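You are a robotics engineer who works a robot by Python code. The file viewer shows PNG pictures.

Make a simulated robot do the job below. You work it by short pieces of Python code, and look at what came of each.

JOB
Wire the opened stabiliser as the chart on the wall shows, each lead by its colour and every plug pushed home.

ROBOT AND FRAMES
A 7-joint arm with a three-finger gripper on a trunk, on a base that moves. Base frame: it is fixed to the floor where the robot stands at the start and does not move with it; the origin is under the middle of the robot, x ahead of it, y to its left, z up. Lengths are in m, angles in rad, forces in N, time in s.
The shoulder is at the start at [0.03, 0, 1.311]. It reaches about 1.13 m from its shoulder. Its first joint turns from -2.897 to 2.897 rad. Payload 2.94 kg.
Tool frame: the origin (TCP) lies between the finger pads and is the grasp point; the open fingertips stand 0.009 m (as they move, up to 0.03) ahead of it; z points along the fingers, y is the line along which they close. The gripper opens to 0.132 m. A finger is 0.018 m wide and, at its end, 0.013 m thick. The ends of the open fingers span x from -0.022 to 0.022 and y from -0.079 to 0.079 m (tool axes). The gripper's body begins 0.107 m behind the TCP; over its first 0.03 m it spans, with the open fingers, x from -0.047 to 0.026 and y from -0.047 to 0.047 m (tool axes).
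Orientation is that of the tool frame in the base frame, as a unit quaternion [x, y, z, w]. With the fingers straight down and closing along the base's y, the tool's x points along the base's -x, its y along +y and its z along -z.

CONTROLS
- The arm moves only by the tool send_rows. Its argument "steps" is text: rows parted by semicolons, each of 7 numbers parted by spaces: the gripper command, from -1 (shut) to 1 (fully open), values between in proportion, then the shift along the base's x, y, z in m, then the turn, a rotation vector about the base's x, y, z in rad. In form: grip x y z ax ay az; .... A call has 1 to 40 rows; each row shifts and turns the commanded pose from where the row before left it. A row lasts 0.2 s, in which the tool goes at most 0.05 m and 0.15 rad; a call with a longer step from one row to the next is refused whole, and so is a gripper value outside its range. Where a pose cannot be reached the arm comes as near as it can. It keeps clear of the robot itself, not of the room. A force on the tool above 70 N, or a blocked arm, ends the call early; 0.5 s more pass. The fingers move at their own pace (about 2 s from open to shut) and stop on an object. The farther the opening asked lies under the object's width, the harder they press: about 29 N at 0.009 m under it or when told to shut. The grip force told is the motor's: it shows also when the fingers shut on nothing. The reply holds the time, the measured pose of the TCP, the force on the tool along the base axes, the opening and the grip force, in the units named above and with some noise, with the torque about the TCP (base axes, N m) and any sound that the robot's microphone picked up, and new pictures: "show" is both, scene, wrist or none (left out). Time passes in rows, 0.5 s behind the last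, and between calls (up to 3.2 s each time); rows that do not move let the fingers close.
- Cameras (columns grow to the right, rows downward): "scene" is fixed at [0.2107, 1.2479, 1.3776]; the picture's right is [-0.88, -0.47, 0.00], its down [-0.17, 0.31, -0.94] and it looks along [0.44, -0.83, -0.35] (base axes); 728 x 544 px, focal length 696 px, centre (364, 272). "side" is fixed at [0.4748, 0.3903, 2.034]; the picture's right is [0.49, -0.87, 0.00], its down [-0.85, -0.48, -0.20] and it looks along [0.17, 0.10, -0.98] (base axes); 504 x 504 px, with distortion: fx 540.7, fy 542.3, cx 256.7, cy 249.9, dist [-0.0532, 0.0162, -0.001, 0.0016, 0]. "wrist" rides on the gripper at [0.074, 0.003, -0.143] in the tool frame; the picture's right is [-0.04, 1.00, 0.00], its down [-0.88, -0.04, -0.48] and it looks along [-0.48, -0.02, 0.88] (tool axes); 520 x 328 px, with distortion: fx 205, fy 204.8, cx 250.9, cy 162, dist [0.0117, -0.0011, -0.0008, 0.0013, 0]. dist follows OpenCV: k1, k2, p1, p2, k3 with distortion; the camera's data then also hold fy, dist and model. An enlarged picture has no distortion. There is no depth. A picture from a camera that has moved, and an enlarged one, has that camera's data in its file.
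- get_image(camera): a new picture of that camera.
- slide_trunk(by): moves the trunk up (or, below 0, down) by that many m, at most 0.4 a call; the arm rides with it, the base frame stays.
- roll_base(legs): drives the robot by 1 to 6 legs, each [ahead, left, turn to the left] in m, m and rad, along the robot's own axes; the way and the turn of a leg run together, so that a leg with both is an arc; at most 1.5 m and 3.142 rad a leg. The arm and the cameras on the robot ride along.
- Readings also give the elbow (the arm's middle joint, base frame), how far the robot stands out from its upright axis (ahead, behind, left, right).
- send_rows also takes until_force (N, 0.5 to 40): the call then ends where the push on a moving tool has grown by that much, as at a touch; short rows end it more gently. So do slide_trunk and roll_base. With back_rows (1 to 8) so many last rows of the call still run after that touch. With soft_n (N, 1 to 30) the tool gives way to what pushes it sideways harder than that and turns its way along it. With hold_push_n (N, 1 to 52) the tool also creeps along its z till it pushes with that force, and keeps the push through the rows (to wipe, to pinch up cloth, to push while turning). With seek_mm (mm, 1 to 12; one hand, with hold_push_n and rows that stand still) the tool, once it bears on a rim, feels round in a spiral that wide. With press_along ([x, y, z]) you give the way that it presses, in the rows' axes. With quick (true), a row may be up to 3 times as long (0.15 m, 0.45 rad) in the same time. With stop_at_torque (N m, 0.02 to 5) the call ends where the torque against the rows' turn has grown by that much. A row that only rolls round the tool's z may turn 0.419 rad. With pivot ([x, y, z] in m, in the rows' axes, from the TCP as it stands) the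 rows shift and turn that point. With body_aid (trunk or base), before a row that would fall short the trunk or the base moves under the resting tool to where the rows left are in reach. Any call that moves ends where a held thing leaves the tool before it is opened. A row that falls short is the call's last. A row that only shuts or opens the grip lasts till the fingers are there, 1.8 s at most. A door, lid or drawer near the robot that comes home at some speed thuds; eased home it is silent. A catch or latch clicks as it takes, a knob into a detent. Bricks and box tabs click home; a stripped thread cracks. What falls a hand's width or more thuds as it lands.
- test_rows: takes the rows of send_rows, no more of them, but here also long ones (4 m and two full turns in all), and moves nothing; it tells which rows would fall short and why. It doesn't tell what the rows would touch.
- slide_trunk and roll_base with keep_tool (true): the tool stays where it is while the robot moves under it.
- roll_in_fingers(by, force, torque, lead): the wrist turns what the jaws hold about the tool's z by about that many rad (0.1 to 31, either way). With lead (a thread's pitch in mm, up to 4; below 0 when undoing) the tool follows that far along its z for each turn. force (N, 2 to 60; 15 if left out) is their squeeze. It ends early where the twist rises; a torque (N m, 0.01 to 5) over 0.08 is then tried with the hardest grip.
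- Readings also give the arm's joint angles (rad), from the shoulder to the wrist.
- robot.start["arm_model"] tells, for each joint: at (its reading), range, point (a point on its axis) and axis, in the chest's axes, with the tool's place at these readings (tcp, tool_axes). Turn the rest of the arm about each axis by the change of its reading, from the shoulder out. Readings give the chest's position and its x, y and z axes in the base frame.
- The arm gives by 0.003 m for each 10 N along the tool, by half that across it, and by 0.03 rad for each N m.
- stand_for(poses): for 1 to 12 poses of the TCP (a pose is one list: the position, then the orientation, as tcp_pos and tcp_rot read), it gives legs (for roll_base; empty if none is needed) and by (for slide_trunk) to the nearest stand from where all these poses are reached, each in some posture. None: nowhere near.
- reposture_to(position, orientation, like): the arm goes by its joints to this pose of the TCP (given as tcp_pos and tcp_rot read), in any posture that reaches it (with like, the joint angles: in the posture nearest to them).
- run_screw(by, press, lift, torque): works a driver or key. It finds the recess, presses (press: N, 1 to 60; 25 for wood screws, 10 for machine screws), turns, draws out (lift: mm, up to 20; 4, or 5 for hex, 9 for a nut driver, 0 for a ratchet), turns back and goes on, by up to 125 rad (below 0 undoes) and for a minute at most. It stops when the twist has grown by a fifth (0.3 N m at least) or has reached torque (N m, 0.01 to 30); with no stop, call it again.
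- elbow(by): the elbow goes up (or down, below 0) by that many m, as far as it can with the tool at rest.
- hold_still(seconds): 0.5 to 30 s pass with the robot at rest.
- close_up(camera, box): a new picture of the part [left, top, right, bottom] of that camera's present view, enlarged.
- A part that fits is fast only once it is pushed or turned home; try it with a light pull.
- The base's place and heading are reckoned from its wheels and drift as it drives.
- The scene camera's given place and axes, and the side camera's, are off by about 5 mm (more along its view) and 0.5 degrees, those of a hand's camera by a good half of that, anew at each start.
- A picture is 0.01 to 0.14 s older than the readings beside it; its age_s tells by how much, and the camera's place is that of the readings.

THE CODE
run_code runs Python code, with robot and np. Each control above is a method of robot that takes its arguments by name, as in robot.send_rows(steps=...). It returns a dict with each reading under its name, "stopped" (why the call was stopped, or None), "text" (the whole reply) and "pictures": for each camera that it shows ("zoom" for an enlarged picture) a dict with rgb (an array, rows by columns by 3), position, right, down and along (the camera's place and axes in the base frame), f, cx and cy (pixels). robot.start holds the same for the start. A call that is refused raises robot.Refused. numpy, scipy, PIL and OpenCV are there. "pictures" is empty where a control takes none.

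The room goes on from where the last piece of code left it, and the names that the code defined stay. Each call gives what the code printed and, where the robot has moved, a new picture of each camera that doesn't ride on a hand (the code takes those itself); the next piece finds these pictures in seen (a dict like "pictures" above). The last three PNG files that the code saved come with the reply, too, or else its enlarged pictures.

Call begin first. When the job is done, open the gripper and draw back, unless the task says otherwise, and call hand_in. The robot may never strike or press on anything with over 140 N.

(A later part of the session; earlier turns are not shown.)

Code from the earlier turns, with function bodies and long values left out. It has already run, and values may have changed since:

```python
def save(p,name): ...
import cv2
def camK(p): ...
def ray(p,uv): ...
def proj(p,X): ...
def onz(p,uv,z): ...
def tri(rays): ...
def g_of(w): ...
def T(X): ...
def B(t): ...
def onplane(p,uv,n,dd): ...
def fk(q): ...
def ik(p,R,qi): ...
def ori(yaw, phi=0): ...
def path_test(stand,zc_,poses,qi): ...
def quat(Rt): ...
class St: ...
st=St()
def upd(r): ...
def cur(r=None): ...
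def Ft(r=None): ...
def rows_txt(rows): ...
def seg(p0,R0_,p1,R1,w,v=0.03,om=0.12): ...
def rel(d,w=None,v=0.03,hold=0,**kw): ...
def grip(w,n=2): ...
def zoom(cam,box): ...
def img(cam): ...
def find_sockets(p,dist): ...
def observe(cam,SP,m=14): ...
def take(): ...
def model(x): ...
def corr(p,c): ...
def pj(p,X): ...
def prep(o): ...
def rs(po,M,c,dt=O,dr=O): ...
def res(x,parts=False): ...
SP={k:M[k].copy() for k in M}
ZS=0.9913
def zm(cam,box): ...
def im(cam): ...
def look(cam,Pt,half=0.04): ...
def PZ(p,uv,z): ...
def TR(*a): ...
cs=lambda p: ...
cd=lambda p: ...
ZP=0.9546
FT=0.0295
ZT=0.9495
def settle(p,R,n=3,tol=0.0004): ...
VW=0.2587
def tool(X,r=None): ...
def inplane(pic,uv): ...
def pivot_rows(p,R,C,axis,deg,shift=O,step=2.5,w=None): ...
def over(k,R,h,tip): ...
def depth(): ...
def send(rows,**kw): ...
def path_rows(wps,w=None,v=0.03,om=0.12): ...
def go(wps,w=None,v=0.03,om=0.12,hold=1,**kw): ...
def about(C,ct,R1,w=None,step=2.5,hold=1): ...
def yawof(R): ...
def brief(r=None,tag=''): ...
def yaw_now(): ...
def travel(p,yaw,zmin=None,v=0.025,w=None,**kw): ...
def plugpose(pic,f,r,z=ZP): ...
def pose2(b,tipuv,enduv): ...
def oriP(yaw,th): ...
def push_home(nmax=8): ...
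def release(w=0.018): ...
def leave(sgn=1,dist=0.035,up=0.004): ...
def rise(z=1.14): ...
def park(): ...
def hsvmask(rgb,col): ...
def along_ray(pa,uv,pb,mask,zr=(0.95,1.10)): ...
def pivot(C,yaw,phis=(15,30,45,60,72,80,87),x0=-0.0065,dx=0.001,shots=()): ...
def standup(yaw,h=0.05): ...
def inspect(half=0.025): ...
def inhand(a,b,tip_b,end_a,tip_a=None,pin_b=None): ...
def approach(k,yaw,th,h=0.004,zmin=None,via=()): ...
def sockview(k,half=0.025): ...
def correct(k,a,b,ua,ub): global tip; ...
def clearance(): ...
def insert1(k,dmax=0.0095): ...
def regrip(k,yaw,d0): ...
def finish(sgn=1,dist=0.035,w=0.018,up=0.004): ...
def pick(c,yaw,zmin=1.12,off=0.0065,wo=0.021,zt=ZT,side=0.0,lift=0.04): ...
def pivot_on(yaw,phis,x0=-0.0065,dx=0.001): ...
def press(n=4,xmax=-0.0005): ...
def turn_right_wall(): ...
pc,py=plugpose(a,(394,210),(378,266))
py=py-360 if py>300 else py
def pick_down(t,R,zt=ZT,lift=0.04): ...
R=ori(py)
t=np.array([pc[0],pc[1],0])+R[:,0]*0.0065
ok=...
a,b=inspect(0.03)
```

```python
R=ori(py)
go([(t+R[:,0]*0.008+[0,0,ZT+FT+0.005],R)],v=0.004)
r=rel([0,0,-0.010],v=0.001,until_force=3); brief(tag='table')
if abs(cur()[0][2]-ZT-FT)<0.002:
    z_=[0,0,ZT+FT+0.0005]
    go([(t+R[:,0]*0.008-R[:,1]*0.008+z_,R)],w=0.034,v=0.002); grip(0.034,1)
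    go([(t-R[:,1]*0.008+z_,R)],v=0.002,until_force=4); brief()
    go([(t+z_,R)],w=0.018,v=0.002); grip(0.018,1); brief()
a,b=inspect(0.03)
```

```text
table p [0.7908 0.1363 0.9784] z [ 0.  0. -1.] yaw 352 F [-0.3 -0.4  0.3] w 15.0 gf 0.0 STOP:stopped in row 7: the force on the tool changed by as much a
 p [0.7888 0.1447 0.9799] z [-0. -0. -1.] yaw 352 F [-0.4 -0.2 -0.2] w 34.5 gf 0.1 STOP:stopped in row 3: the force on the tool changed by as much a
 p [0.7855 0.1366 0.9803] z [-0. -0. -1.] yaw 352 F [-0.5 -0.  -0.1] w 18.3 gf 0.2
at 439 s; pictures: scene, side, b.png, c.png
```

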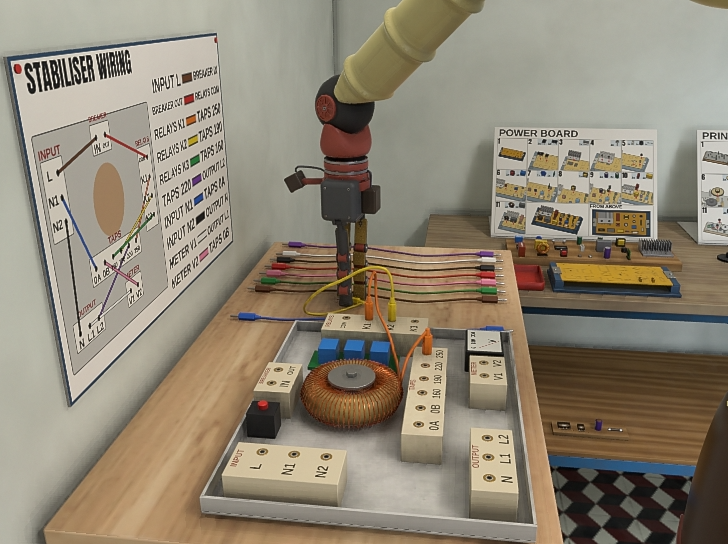

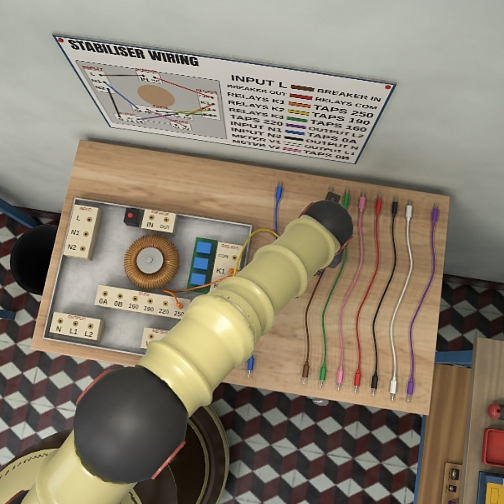

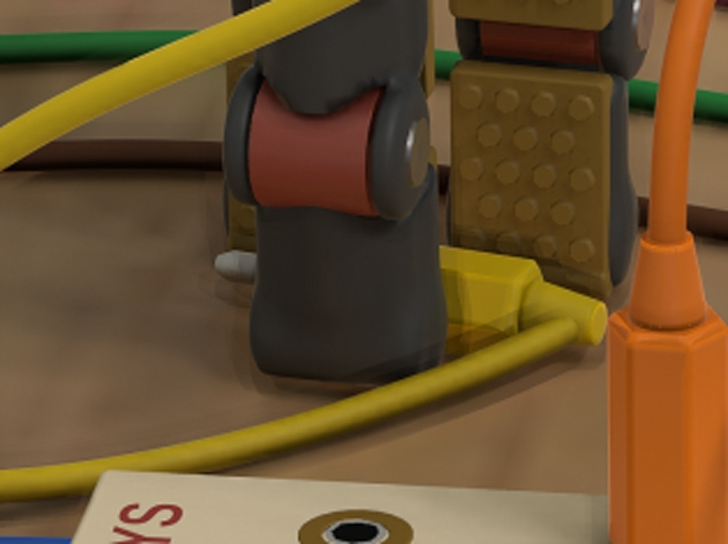

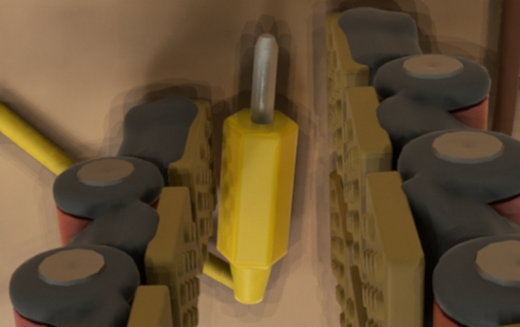

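```python
rel([-0.002,0.001,0],w=0.014,hold=1); grip(0.004,3); brief()
p,R=cur(); a=look('wrist',p+R@[0,0,0.025],0.025); save(a,'a.png')
ok=0.0093<st.r['grip_width']<0.0125
if ok:
    rel([0,0,0.04],v=0.005,until_force=6)
    travel((0.68,0.15,1.07),py,zmin=1.07,v=0.02); travel((0.62,VW,1.03),0,zmin=1.07,v=0.02)
    ok=turn_right_wall()
a,b=inspect(0.03)
```

```text
p [0.7827 0.1363 0.9785] z [-0.  0. -1.] yaw 352 F [-0.  0. -0.] w 11.5 gf 17.1 
wall [-8.2 -0.8 24.8] p [0.6232 0.2579 1.0036] z [ 0. -0. -1.] yaw 0 F [ 0.5 -0.2 -0.5] w 11.5 gf 17.2 STOP:stopped in row 12: the force on the tool changed by as much 
  phi 20 [-7.8  1.  25.6] F [0.2 0.  4.6] w 11.5 9.5 
  phi 40 [-5.5 -0.1 22.6] F [-0.1 -0.1  3.1] w 11.5 9.5 
  phi 60 [-5.1 -0.4 24.9] F [ 1.2 -0.2  1.7] w 11.5 9.6 
  phi 74 [-5.8  0.3 24.3] F [0.4 0.5 2.4] w 11.4 8.6 
  phi 84 [-3.4 -0.3 23.4] F [ 0.7 -0.1  0.1] w 9.9 6.9 
  press [-3.1 -0.1 23.5] F [ 0.2 -0.7  1.1] w 9.9 6.5
  press [-0.9 -0.4 24.3] F [1.  0.6 0.8] w 9.9 6.0
  press [-0.1 -1.4 24.6] F [ 2.2 -1.1  2.5] w 9.9 6.7
up p [0.6147 0.2588 1.0502] z [ 0. -0. -1.] yaw 0 F [-0.  -0.4 -0.5] w 9.9 gf 29.4
at 471 s; pictures: scene, side, a.png, b.png, c.png
```

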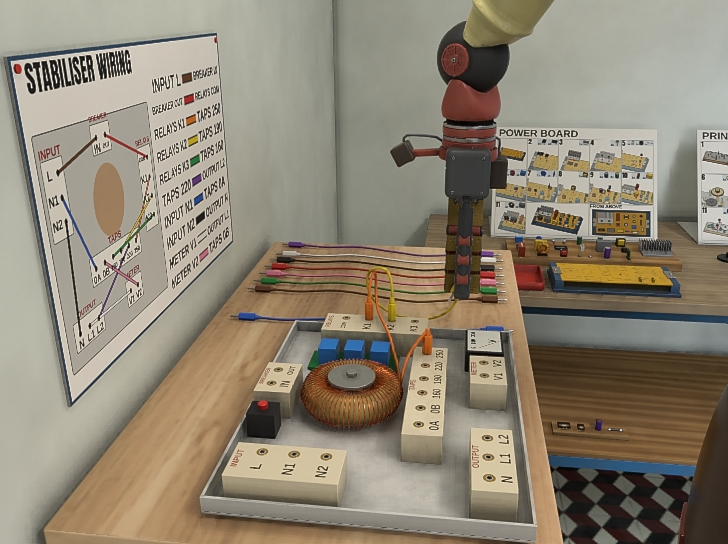

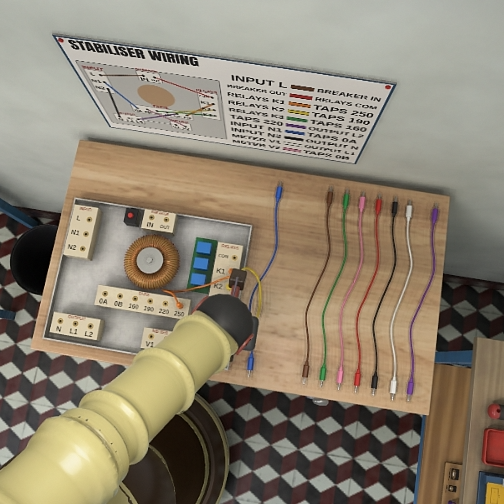

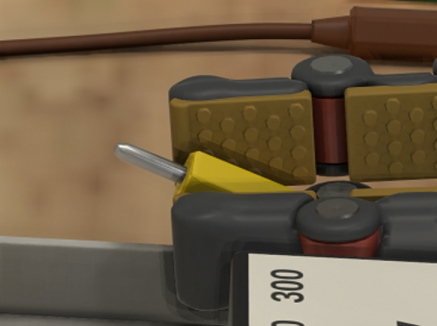

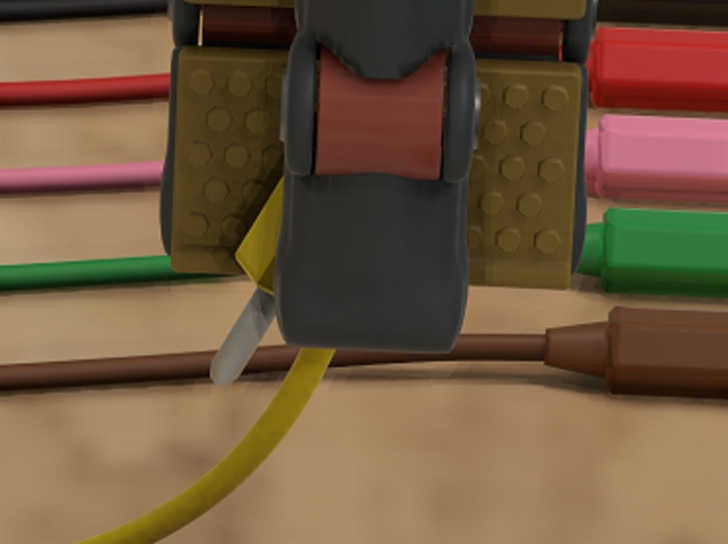

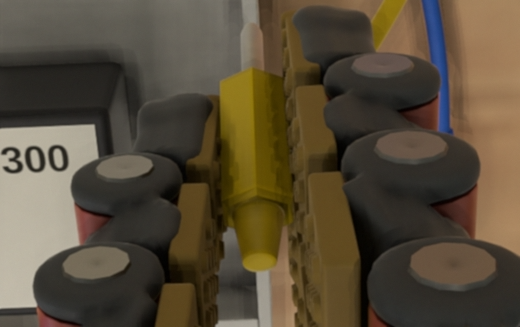

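```python
tip,th=inhand(a,b,(221,383),(260,260),(252,26),(266,295))
def pinpush(xend,yaw=0,face=(0.6532,0.302),x0=None,ztop=ZS):
    R=ori(yaw); n=R[:,0]; f=np.array([face[0],face[1],0]); x0=tip[0] if x0 is None else x0
    z=ztop+FT+0.0018
    travel(f-n*(x0+0.007)+[0,0,z+0.02],yaw,v=0.015)
    r=go([(f-n*(x0+0.006)+[0,0,z],R)],v=0.004,until_force=4)
    if r['stopped']: brief(tag='EARLY'); return False
    grip(0.0078,2)
    go([(f-n*(x0)+[0,0,z],R),(f-n*(xend+0.002)+[0,0,z+0.002],R)],v=0.001); brief(tag='push')
    for i in range(2):
        e=(f-n*xend-cur()[0])@n
        if e>0.0006: rel(n*e*0.8,v=0.001,hold=1); brief(tag='push')
    rel(-n*0.005,v=0.002); grip(0.001,2); rel([0,0,0.04],v=0.01,hold=1); return True
pinpush(0.0065); a,b=inspect()
```

```text
tri tip [15.4 -0.4 39. ] [0.0002 0.0002]
tip [15.1  0.  39.2] end [-4.2 -0.3 -2.6] theta 24.9
tip [15.1  0.  39.2] end [10.6  0.  28.3] len 11.8 theta 22.7 centre [ 5.1  0.  15.2]
push p [0.6434 0.3021 1.0253] z [-0. -0. -1.] yaw 360 F [-1.6 -0.4 -0.5] w 9.9 gf 5.4 
push p [0.6452 0.3026 1.0254] z [-0. -0. -1.] yaw 0 F [-3.1 -0.   0.9] w 10.3 gf 5.5 
push p [0.6467 0.302  1.0256] z [-0. -0. -1.] yaw 0 F [-4.  -1.3  1.4] w 10.3 gf 5.6
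at 483 s; pictures: scene, side, b.png, c.png
```

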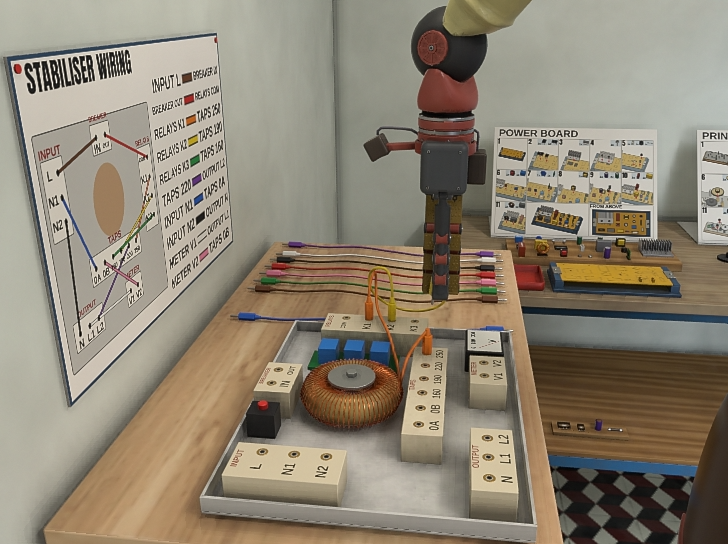

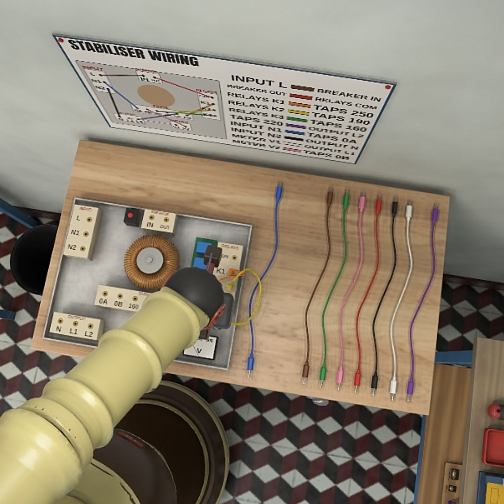

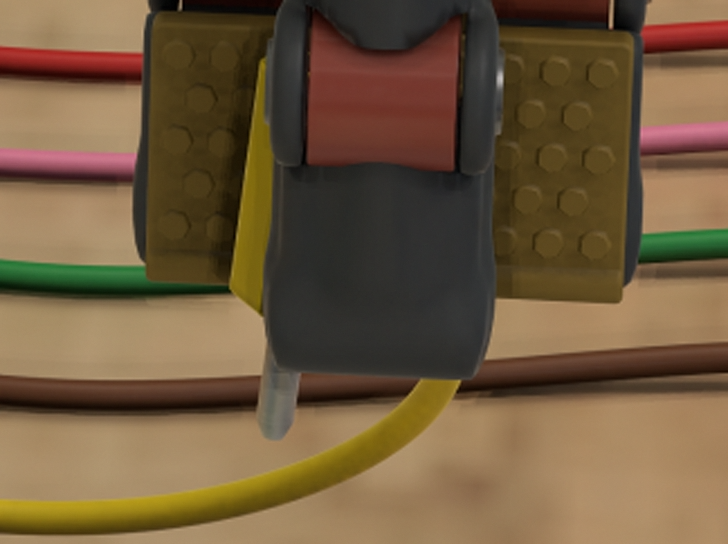

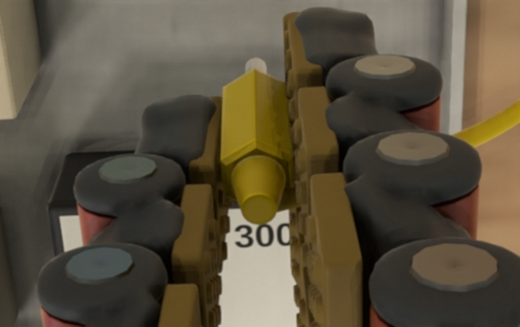

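```python
tip,th=inhand(a,b,(273,440),(259,209),(256,62),(280,372))
approach('190',180,th,via=[((0.66,0.26,1.18),45),((0.70,0.28,1.285),90),((0.72,0.40,1.255),120),((0.73,0.49,1.17),150),((0.71,0.49,1.10),170),((0.65,0.45,1.075),180)]); a,b=sockview('190')
```

```text
tri tip [ 8.1 -0.3 42.3] [0.0003 0.0003]
tip [ 7.9  0.  42.3] end [ 4.  -0.  -3.5] theta 4.8
tip [ 7.9  0.  42.3] end [ 7.4 -0.  35.4] len 6.9 theta 3.6 centre [ 6.2 -0.  16.4]
over p [0.6581 0.4294 1.0389] z [ 0.08  0.   -1.  ] yaw 180 F [-0.2  0.8 -0.6] w 10.2 gf 29.0 
tip err [1.1 1.1 4.8]
at 515 s; pictures: scene, side, b.png, c.png
```

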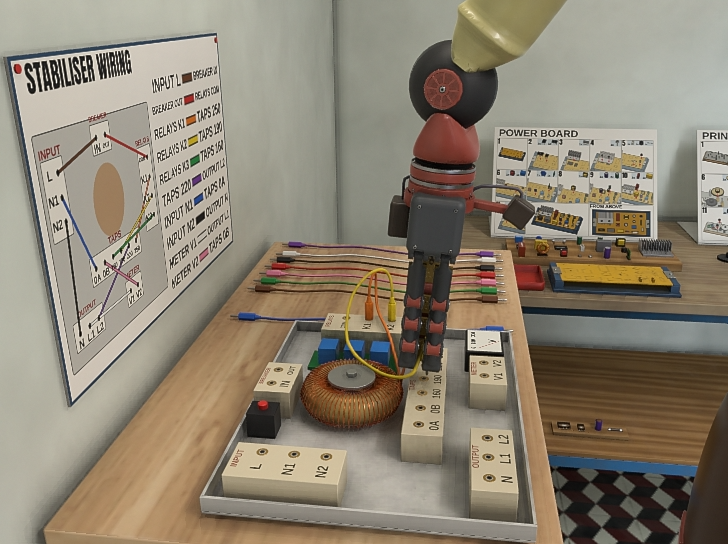

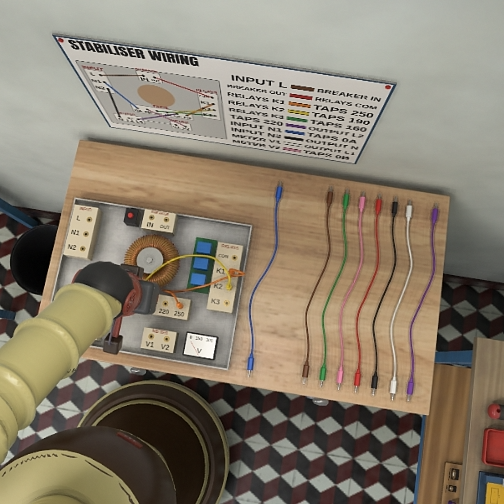

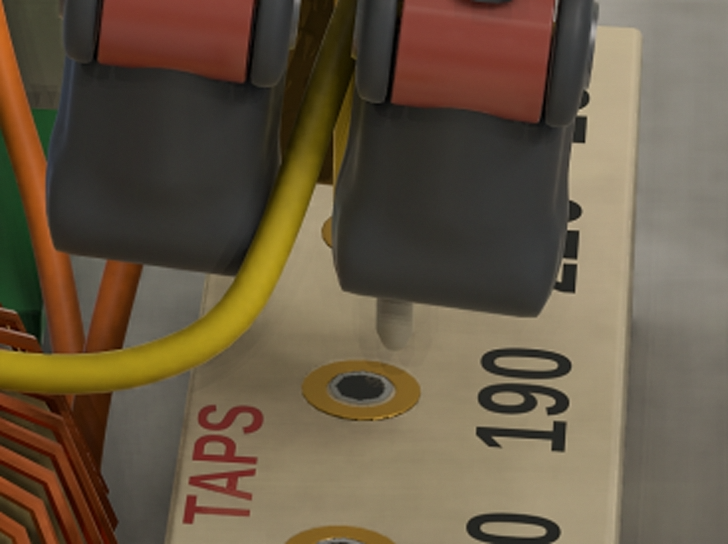

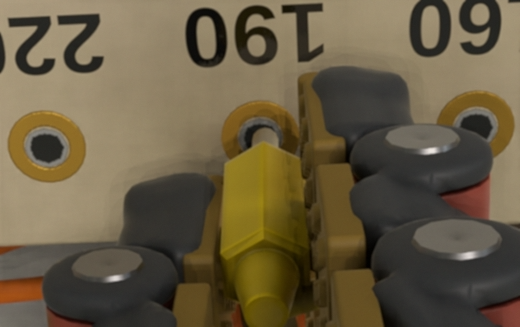

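```python
correct('190',a,b,(265,131),(394,346))
d0=insert1('190',dmax=0.008)
if d0>0.005: regrip('190',180,d0-0.002)
a,b=sockview('190')
```

```text
tip-sock [-3.1  0.8  4.9] [0.0002 0.0002] tool [12.1 -0.3 41.8]
now [-1.1  0.3  3. ]
  d -2.0 clr 14.1 [-1.   0.1] F [-0.1 -0.2 -0.5] 
  d 2.0 clr 10.1 [-0.4 -0.9] F [ 0.2 -0.9  0. ] 
  d 4.6 clr 7.6 [-1.7 -0.4] F [-1.1 -0.4  1. ] 
  d 7.8 clr 4.4 [-1.  -0.4] F [-2.6 -0.4  3.1] 
  d 7.5 clr 4.7 [-1.3 -1.3] F [-2.5  0.1  2.9] 
  d 7.9 clr 4.2 [-1.3 -1.2] F [-2.3 -1.6  6.9] 
  d 8.0 clr 4.1 [-1.3 -1.3] F [-3.2 -2.   9.2] 
regrip p [0.653  0.4275 1.0335] z [ 0.  0. -1.] yaw 180 F [ 1.6 -0.9 -0.3] w 16.1 gf 0.1
at 526 s; pictures: scene, side, b.png, c.png
```

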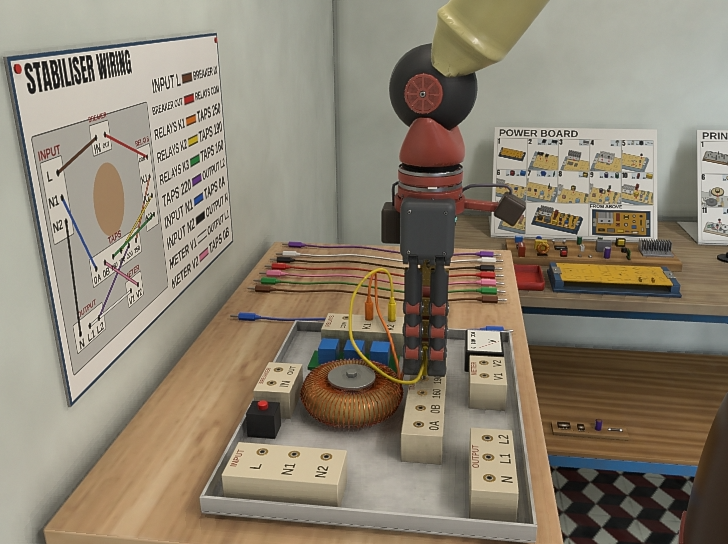

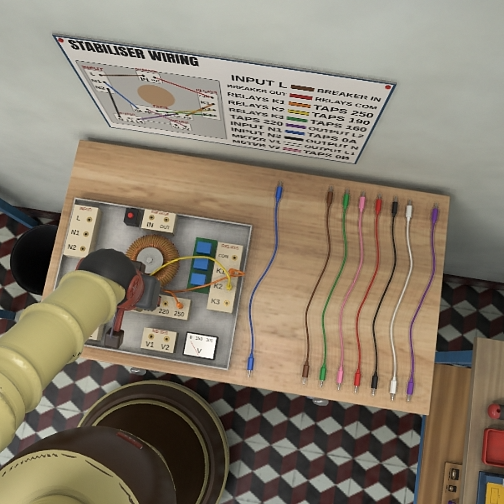

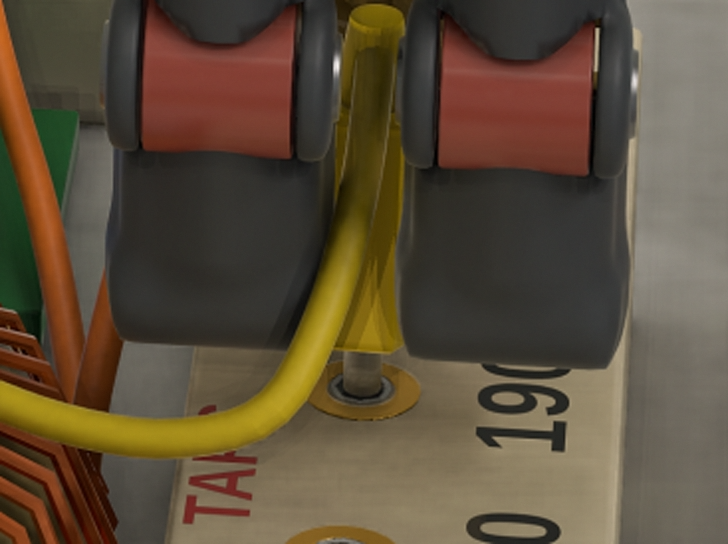

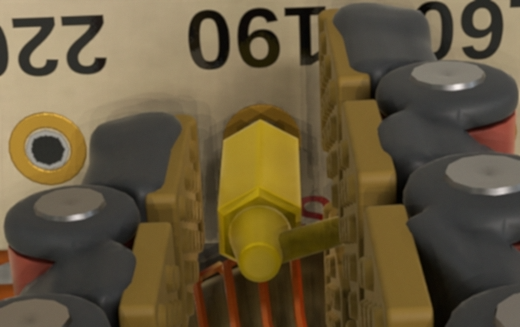

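```python
def push_home(nmax=9,fmax=26):
    st.heard=[]; z0=cur()[0][2]; log=[]
    def lg(): log.append('%.1f/%.0f'%((z0-cur()[0][2])*1000,Ft()[2]))
    ok=False
    for i in range(nmax):
        r=rel([0,0,-0.003],v=0.001,until_force=16); lg()
        if any('snap' in h for h in st.heard):
            for j in range(3):
                if Ft()[2]>19 or r['stopped']: break
                r=rel([0,0,-0.002],v=0.001,until_force=12); lg()
            ok=True; break
        if r['stopped'] or Ft()[2]>fmax: break
    print('  push dz/F',' '.join(log),'Fxy',Ft()[:2].round(1),'clr %.1f'%(clearance()*1000)); return ok
rel([0,0,0.003],hold=1)
grip(0.001,3); brief(tag='grip'); ok=push_home(); print(ok)
if ok:
    release(0.018); r=rel([0,0,0.035],v=0.002,until_force=2); brief()
b=look('scene',SP['190']+[0.01,0,0.025],0.04); save(b,'b.png')
a=look('wrist',SP['190']+[0,0,0.02],0.05); save(a,'c.png')
```

```text
grip p [0.6547 0.4264 1.0362] z [ 0. -0. -1.] yaw 180 F [ 0.1 -1.3 -0.1] w 7.4 gf 29.0 
   >> ['heard: snap']
  push dz/F 0.8/5 1.3/9 6.0/8 6.3/12 6.4/17 6.4/22 Fxy [-3.8 -3.4] clr 9.0
True
open p [0.6536 0.4272 1.0302] z [ 0.   -0.01 -1.  ] yaw 180 F [ 0.8 -0.4 -0.2] w 18.2 gf 0.1 
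 p [0.6556 0.4295 1.0614] z [ 0.   -0.01 -1.  ] yaw 180 F [-0.7 -0.6 -0.5] w 18.2 gf 0.0
at 538 s; pictures: scene, side, b.png, c.png
```

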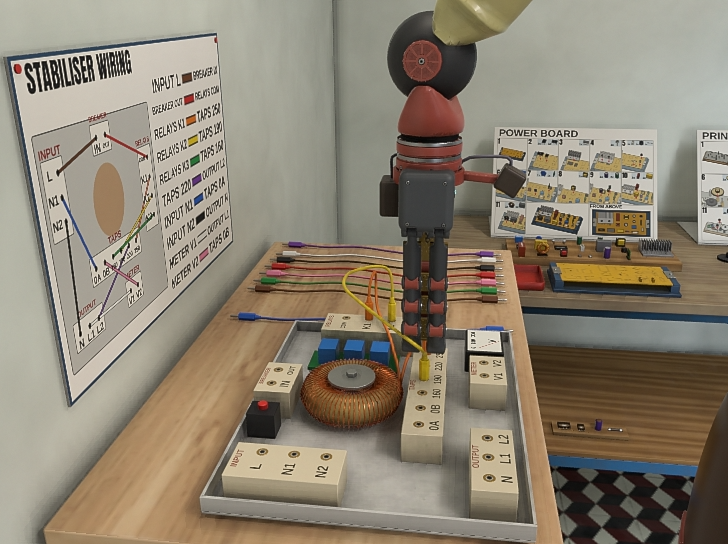

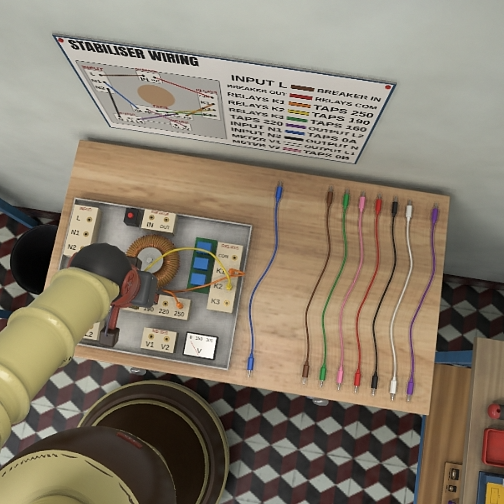

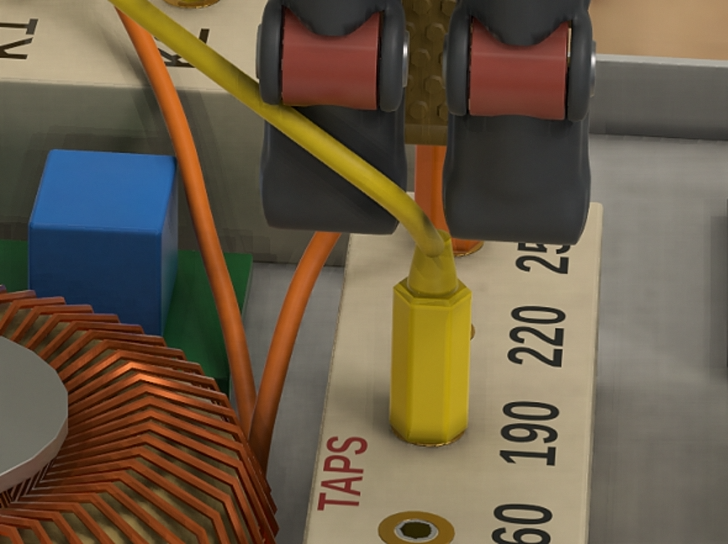

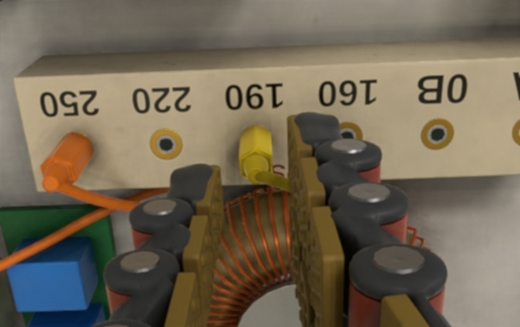

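```python
st.heard=[]
r=rel([-0.004,-0.018,0.006],v=0.002,until_force=2); brief()
r=rel([-0.02,-0.005,0.01],v=0.003,until_force=2); brief()
b=look('scene',SP['190']+[0.02,0,0.035],0.05); save(cv2.resize(b['rgb'],None,fx=0.7,fy=0.7,interpolation=cv2.INTER_AREA),'b.png')
if not r['stopped']:
    rise(); park()
a=look('side',(0.58,0.06,ZP),0.065); save(a,'a.png')
c=look('side',(0.71,0.37,1.0),0.13); save(c,'c.png')
```

```text
p [0.6492 0.4095 1.0676] z [ 0.   -0.01 -1.  ] yaw 180 F [0.3 1.1 0.4] w 18.2 gf 0.0 
 p [0.6297 0.4052 1.078 ] z [-0. -0. -1.] yaw 180 F [ 0.3  0.1 -0.3] w 18.2 gf 0.1 
rise p [0.631  0.4065 1.1397] z [-0. -0. -1.] yaw 180 F [ 0.5 -0.2  0. ] w 18.2 gf 0.0
at 548 s; pictures: scene, side, b.png, a.png, c.png
```

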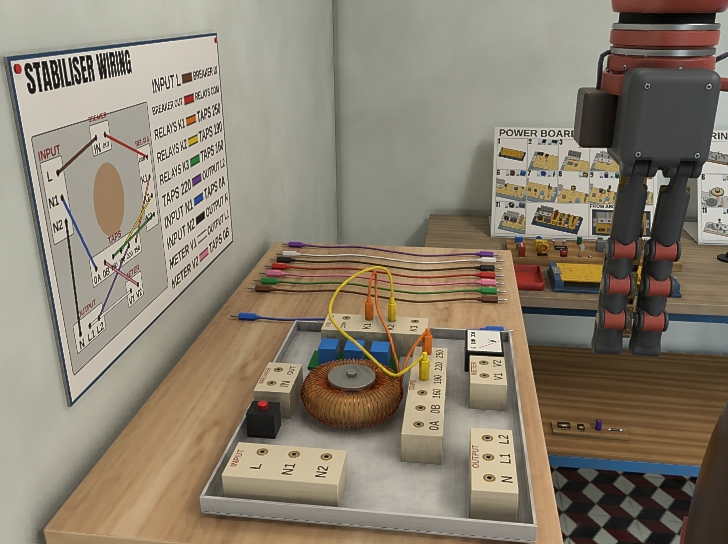

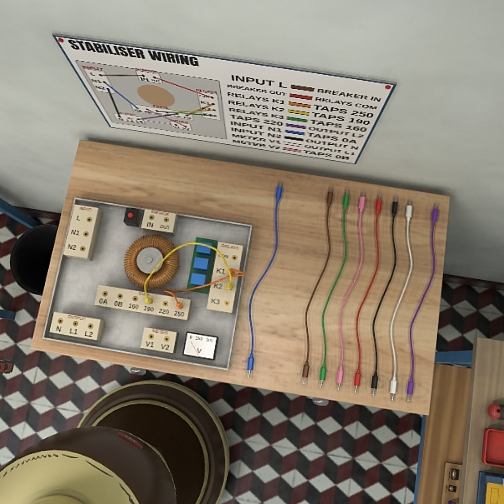

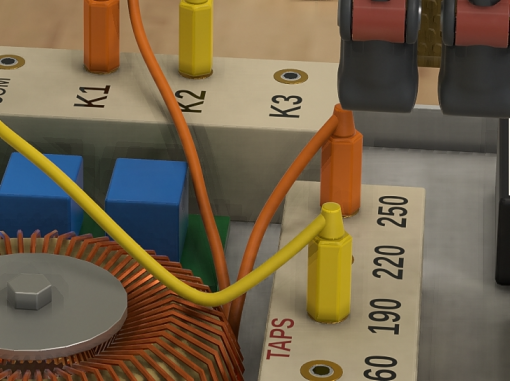

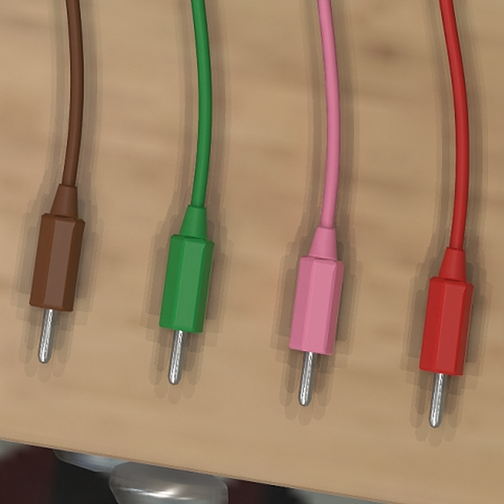

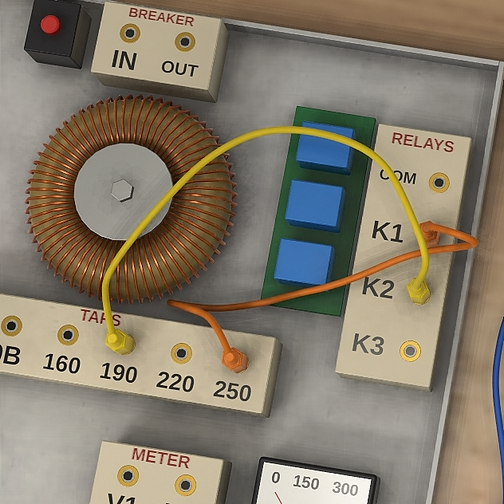

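```python
NP={}
for n,f_,r_ in [('brown',(51,308),(63,215)),('green',(181,330),(194,237)),('pink',(311,351),(322,259)),('red',(440,372),(450,279))]: NP[n]=plugpose(a,f_,r_)
a=look('side',(0.58,-0.055,ZP),0.065); save(a,'a.png')
b=look('side',(0.58,0.215,ZP),0.04); save(b,'b.png')
```

```text
plug len 23.9 [0.5694 0.1096 0.9546] yaw 180.5
plug len 23.9 [0.5692 0.0754 0.9546] yaw 179.5
plug len 23.5 [0.5691 0.0415 0.9546] yaw 180.3
plug len 23.7 [0.5692 0.008  0.9546] yaw 180.7
at 548 s; pictures: a.png, b.png
```

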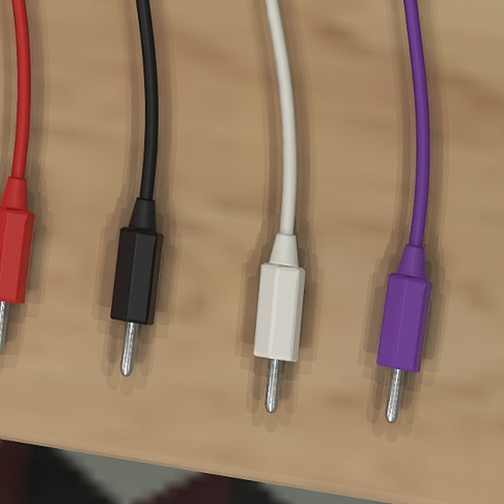

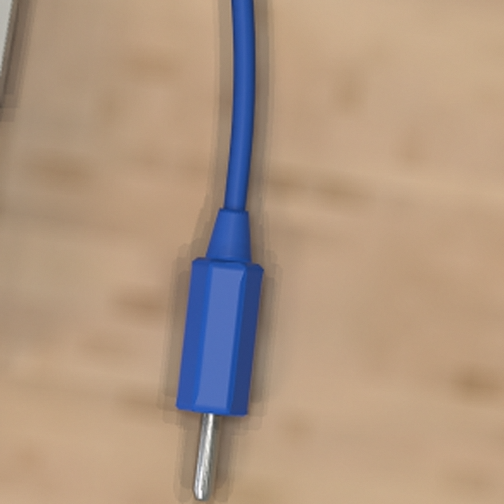

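```python
for n,f_,r_ in [('black',(131,321),(141,230)),('white',(276,359),(283,266)),('purple',(398,370),(409,277))]: NP[n]=plugpose(a,f_,r_)
NP['blue']=plugpose(b,(212,412),(228,262))
def lift_lead(c):
    wps=[((0.58,c[1],1.12),ori(180)),((0.60,c[1],1.25),ori(180)),((0.62,c[1],1.36),ori(180))]
    print(robot.test_rows(steps=rows_txt(path_rows(wps)[0]))['text'])
    go(wps,v=0.015); upd(robot.hold_still(seconds=1)); brief()
pc,py=NP['black']; ok=pick(pc,py,wo=0.019)
if ok: lift_lead(pc)
save(np.zeros((8,8,3),np.uint8),'a.png')
```

```text
plug len 23.4 [ 0.569  -0.0261  0.9546] yaw 180.2
plug len 23.8 [ 0.5656 -0.0642  0.9546] yaw 181.8
plug len 23.9 [ 0.5679 -0.0965  0.9546] yaw 178.9
plug len 23.5 [0.5661 0.218  0.9546] yaw 182.9
table p [ 0.5623 -0.0281  0.9796] z [-0.    0.01 -1.  ] yaw 180 F [-0.2  0.5  0.8] w 18.2 gf 0.1 STOP:stopped in row 9: the force on the tool changed by as much a
grip p [ 0.561  -0.0272  0.9791] z [ 0.   -0.01 -1.  ] yaw 180 F [-0.  -0.   0.1] w 11.6 gf 17.3 
every row is in reach
 p [ 0.6211 -0.0251  1.3591] z [-0.  0. -1.] yaw 180 F [ 0.3  0.2 -0.3] w 11.6 gf 16.6
at 571 s; pictures: scene, side, a.png
```

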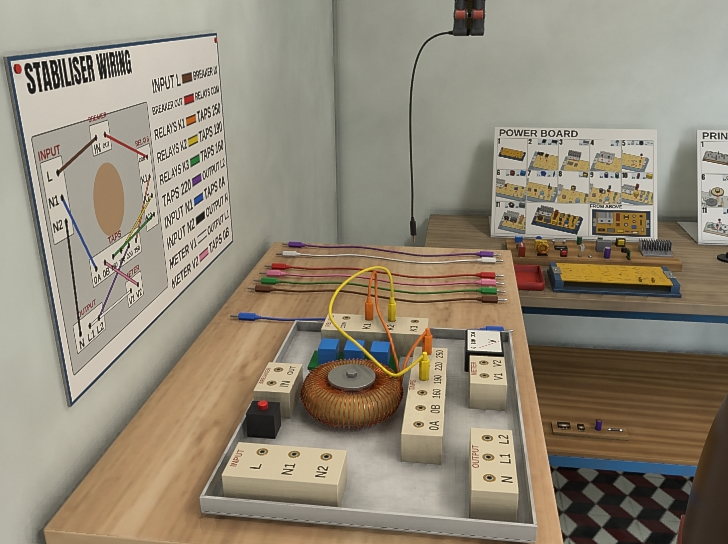

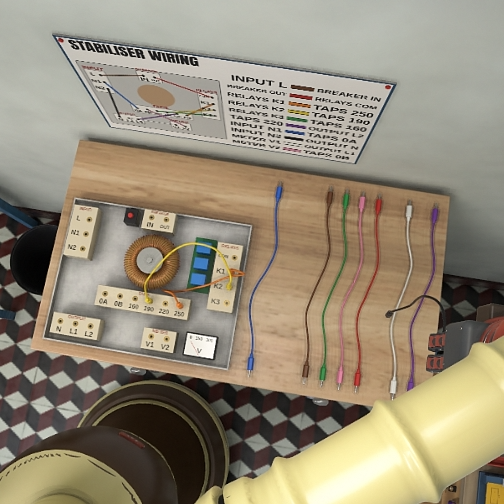

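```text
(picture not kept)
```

```python
def lay_and_turn():
    travel((0.76,0.16,1.36),180,v=0.012); upd(robot.hold_still(seconds=1.5))
    go([((0.76,0.16,1.295),ori(180)),((0.71,0.16,1.25),ori(180)),((0.62,0.17,1.14),ori(150)),((0.60,0.21,1.10),ori(100))],v=0.02)
    travel((0.62,VW,1.03),0,zmin=1.08,v=0.02)
    return turn_right_wall()
def press(n=5,xmax=0.001):
    for i in range(n):
        r=rel([0,0,-0.002],v=0.001,hold=1); print('  press',(tool(st.C)*1000).round(1),'F',Ft().round(1),'w %.1f'%(r['grip_width']*1000),r['finger_force'])
        if Ft()[2]>7 or tool(st.C)[0]>xmax: break
ok=lay_and_turn(); a,b=inspect()
```

```text
wall [-6.8 -0.9 23.7] p [0.6219 0.2578 1.0025] z [-0.  0. -1.] yaw 0 F [ 0.3 -0.7  0.7] w 11.6 gf 17.0 STOP:stopped in row 11: the force on the tool changed by as much 
  phi 20 [-7.9  0.7 24.5] F [-0.9 -0.1  0.5] w 11.6 7.4 
  phi 40 [-6.2  0.6 22.3] F [-0.8 -0.4  1.1] w 11.3 6.3 
  phi 60 [-5.  -0.2 23.7] F [ 0.4 -0.5  0.1] w 9.9 4.4 
  phi 74 [-5.6 -0.4 24.6] F [-1.   0.2  0.8] w 9.9 4.7 
  phi 84 [-5.1  0.2 22.5] F [-0.5 -1.2  0.7] w 9.9 3.8 
  press [-5.1 -0.5 21.8] F [ 0.5 -0.5  2.5] w 9.9 3.9
  press [-2.9 -0.3 21.2] F [0.7 2.4 3.9] w 9.9 4.3
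  press [ 0.6 -1.5 21.7] F [0.1 0.5 3. ] w 9.9 4.1
  press [ 0.8 -1.4 21.9] F [ 1.  -0.3  5.9] w 9.9 4.6
  press [ 0.5  0.9 21.5] F [ 0.1 -1.7  8.3] w 10.2 5.0
up p [0.6152 0.26   1.051 ] z [-0. -0. -1.] yaw 0 F [ 0.3 -0.  -0.8] w 10.0 gf 28.4
at 614 s; pictures: scene, side, a.png, b.png, c.png
```

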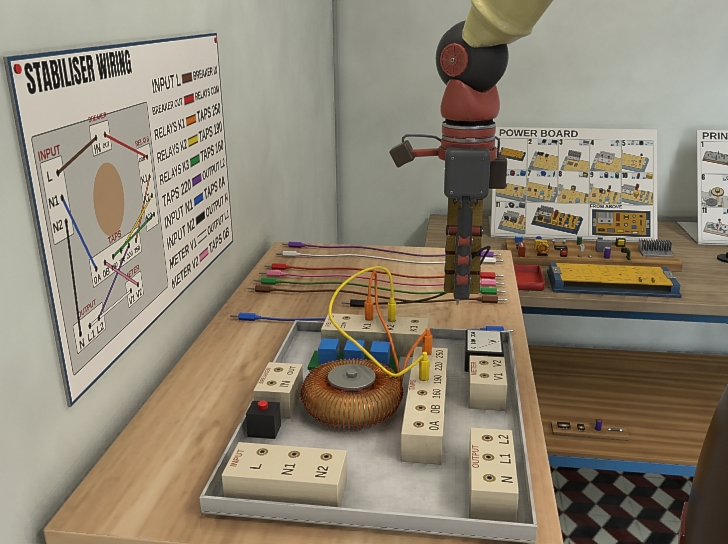

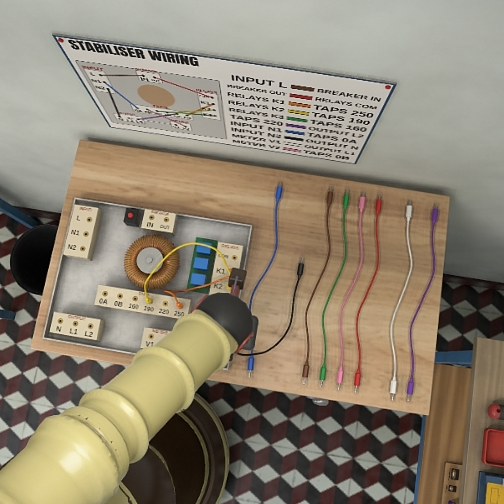

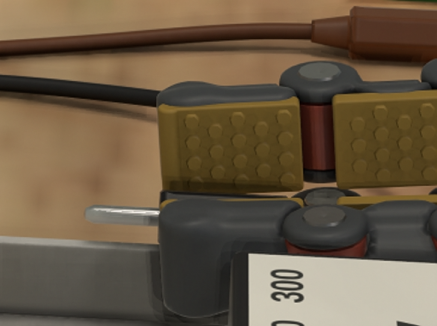

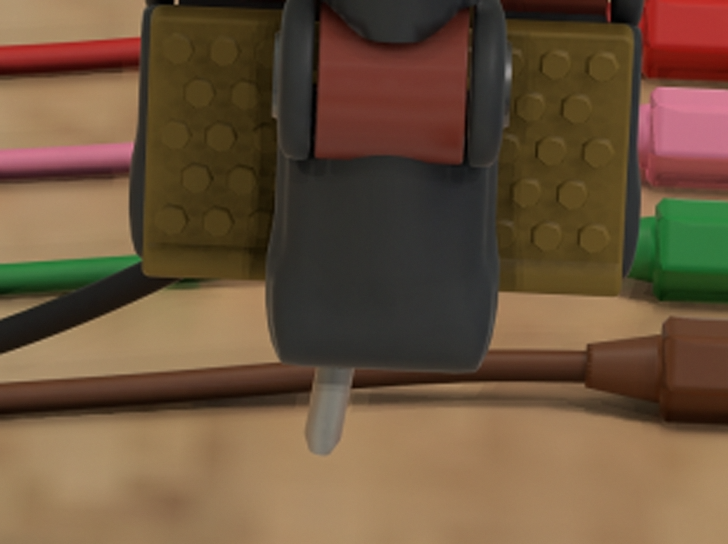

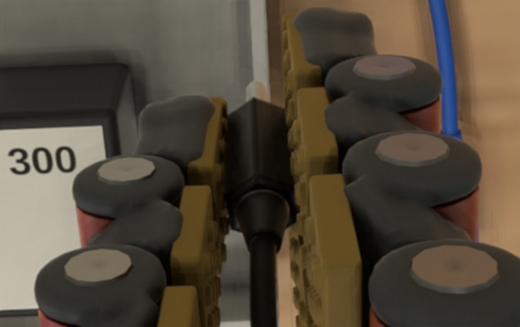

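```python
tip,th=inhand(a,b,(320,454),(263,240),(257,85),(333,372)); tip[0]+=0.0015
def to_back_strip(vlay=0.33):
    for p_,y_ in [((0.66,0.19,1.15),45),((0.72,0.19,1.32),90),((0.85,0.23,1.32),90),((0.885,vlay+0.05,1.32),90)]:
        r=travel(p_,y_,v=0.015)
    upd(robot.hold_still(seconds=1.5))
    go([((0.885,vlay+0.05,1.262),ori(90)),((0.885,vlay+0.11,1.22),ori(90)),((0.88,vlay+0.18,1.15),ori(90))],v=0.012); brief()
to_back_strip()
approach('N2',90,th); a,b=sockview('N2')
```

```text
tri tip [ 3.6 -0.4 43.4] [0.0003 0.0003]
tip [ 3.3  0.  43.4] end [-1.3  0.4 -2.3] theta 5.7
tip [ 3.3  0.  43.4] end [ 2.4  0.  35.1] len 8.4 theta 5.9 centre [ 0.6  0.  17.6]
 p [0.8783 0.5119 1.1494] z [-0. -0. -1.] yaw 90 F [ 0.4 -0.5 -0.3] w 10.0 gf 28.8 
over p [0.7337 0.5805 1.0401] z [ 0.01 -0.1  -1.  ] yaw 90 F [-0.2  0.2 -1.2] w 10.0 gf 29.1 
tip err [ 0.9 -0.3  5.1]
at 642 s; pictures: scene, side, b.png, c.png
```

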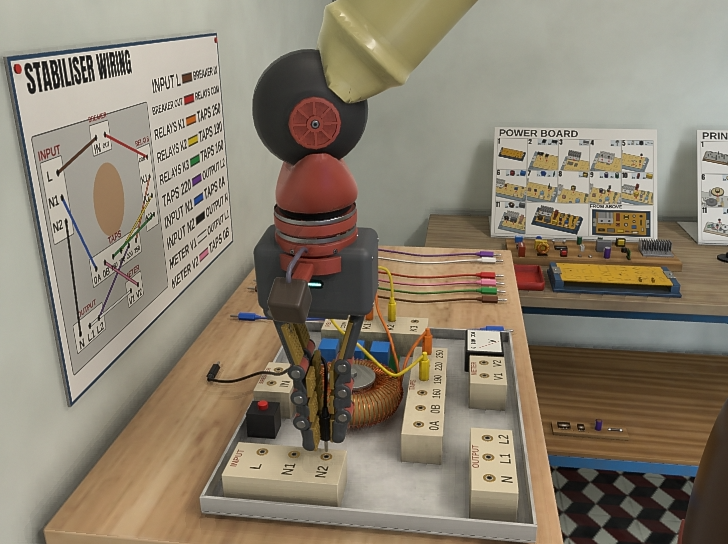

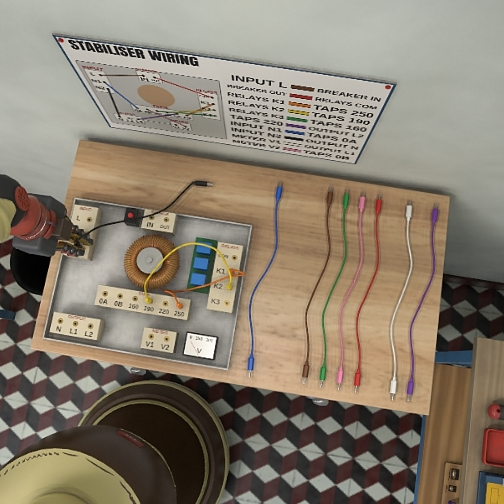

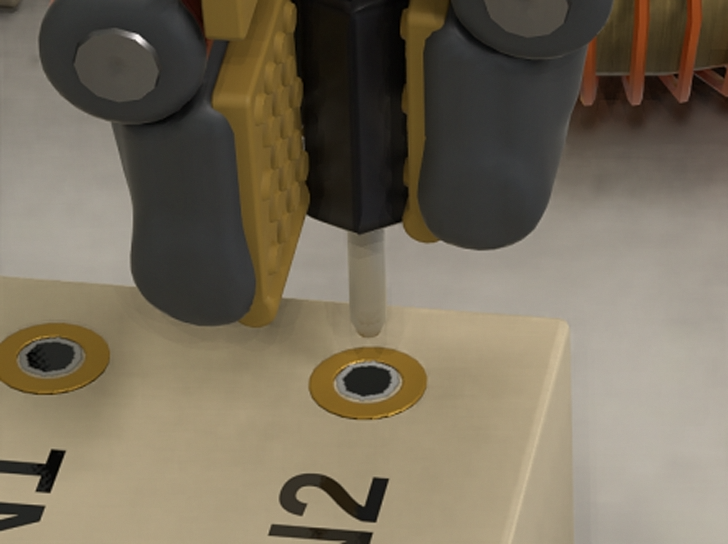

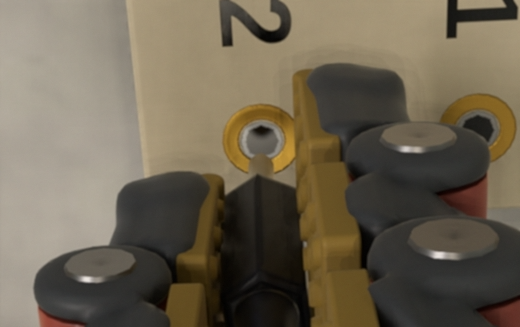

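```python
def shots(k,half=0.04):
    b=look('scene',SP[k]+[0,0,0.028],half); save(cv2.resize(b['rgb'],None,fx=0.7,fy=0.7,interpolation=cv2.INTER_AREA),'b.png')
    a=look('wrist',SP[k]+[0,0,0.02],0.05); save(a,'c.png')
def plug_in(k,yaw,ua,ub,sgn=1,dist=0.035,dmax=0.0095,extra=0.002,w=0.018,up=0.006):
    correct(k,a,b,ua,ub)
    d0=insert1(k,dmax=dmax)
    if d0<0.005: print('not in'); return False
    if not regrip(k,yaw,d0-extra): return False
    s=look('scene',SP[k]+[0,0,0.015],0.025); save(cv2.resize(s['rgb'],None,fx=0.5,fy=0.5,interpolation=cv2.INTER_AREA),'a.png')
    grip(0.001,3); brief(tag='grip'); ok=push_home(); print('home',ok)
    if ok:
        release(w)
        if dist: ok=leave(sgn,dist,up)
    return ok
ok=plug_in('N2',90,(261,160),(367,333),dist=0.042); shots('N2')
```

```text
tip-sock [ 0.1 -1.3  4.4] [0. 0.] tool [ 3.9 -0.8 44.2]
now [-0.8 -1.   3.2]
  d -1.0 clr 14.6 [-0.6  1.3] F [-0.3  1.1 -0.7] 
  d 2.0 clr 11.6 [ 0.5 -0.5] F [ 0.1 -0.   0.8] 
  d 5.8 clr 7.7 [-0.1 -0.5] F [-1.6 -2.6  3.5] 
  d 7.3 clr 6.2 [ 0.1 -1.1] F [-2.  -2.8  2.8] 
  d 9.3 clr 4.2 [ 1.1 -0.8] F [-1.9 -1.6  4.6] 
  d 11.0 clr 2.5 [ 0.4 -0.6] F [-2.6 -1.9  6.1] 
regrip p [0.7337 0.5813 1.0309] z [ 0.  0. -1.] yaw 90 F [ 0.2 -0.5 -0.5] w 15.8 gf 0.1 
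grip p [0.7326 0.5812 1.0302] z [-0.01  0.   -1.  ] yaw 90 F [-1.5 -0.1 -0.1] w 7.8 gf 29.0 
   >> ['heard: snap']
  push dz/F 0.0/7 0.7/9 5.0/8 5.3/11 5.3/17 5.4/20 Fxy [-8.3  0.9] clr 3.8
home True
open p [0.7333 0.5832 1.0242] z [-0.01 -0.   -1.  ] yaw 90 F [ 0.2 -0.4 -0.6] w 17.7 gf 0.1 
side p [0.7309 0.6224 1.0298] z [-0.  0. -1.] yaw 90 F [ 0.   0.  -0.4] w 17.7 gf 0.1
at 663 s; pictures: scene, side, a.png, b.png, c.png
```

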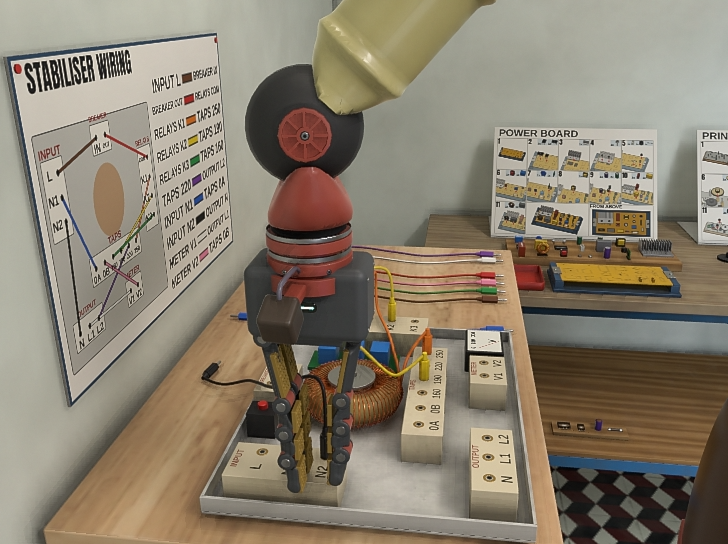

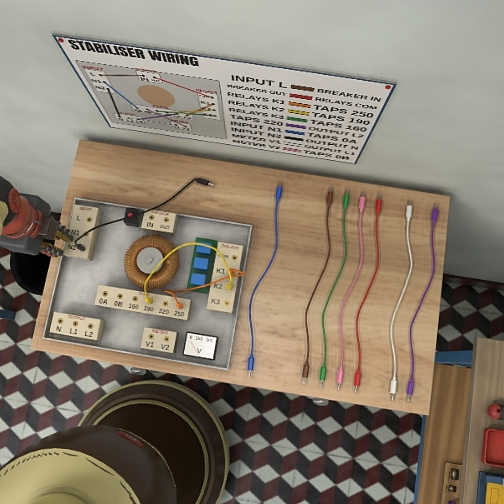

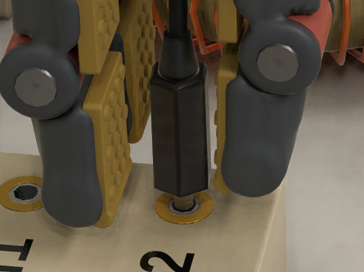

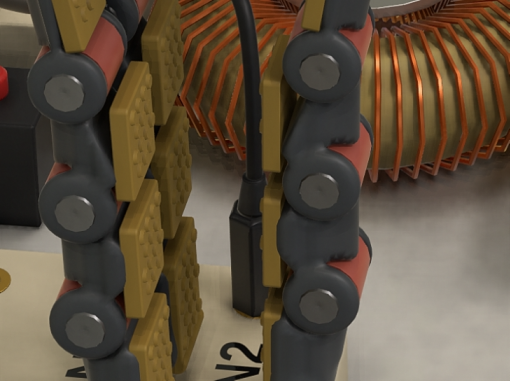

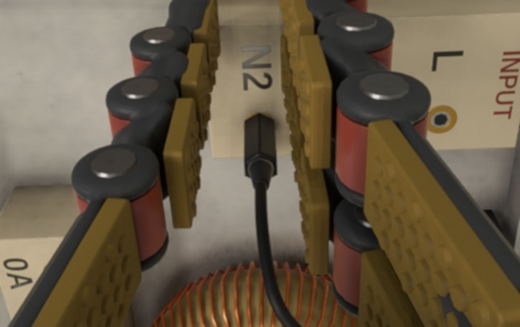

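```python
rise(); park()
a=look('side',(0.885,0.37,ZP),0.07); save(a,'a.png')
b=look('scene',(0.86,0.38,0.97),0.05); save(b,'b.png')
```

```text
rise p [0.7346 0.6233 1.1397] z [-0.  0. -1.] yaw 90 F [-0.5 -0.  -0.1] w 17.7 gf 0.0
at 671 s; pictures: scene, side, a.png, b.png
```

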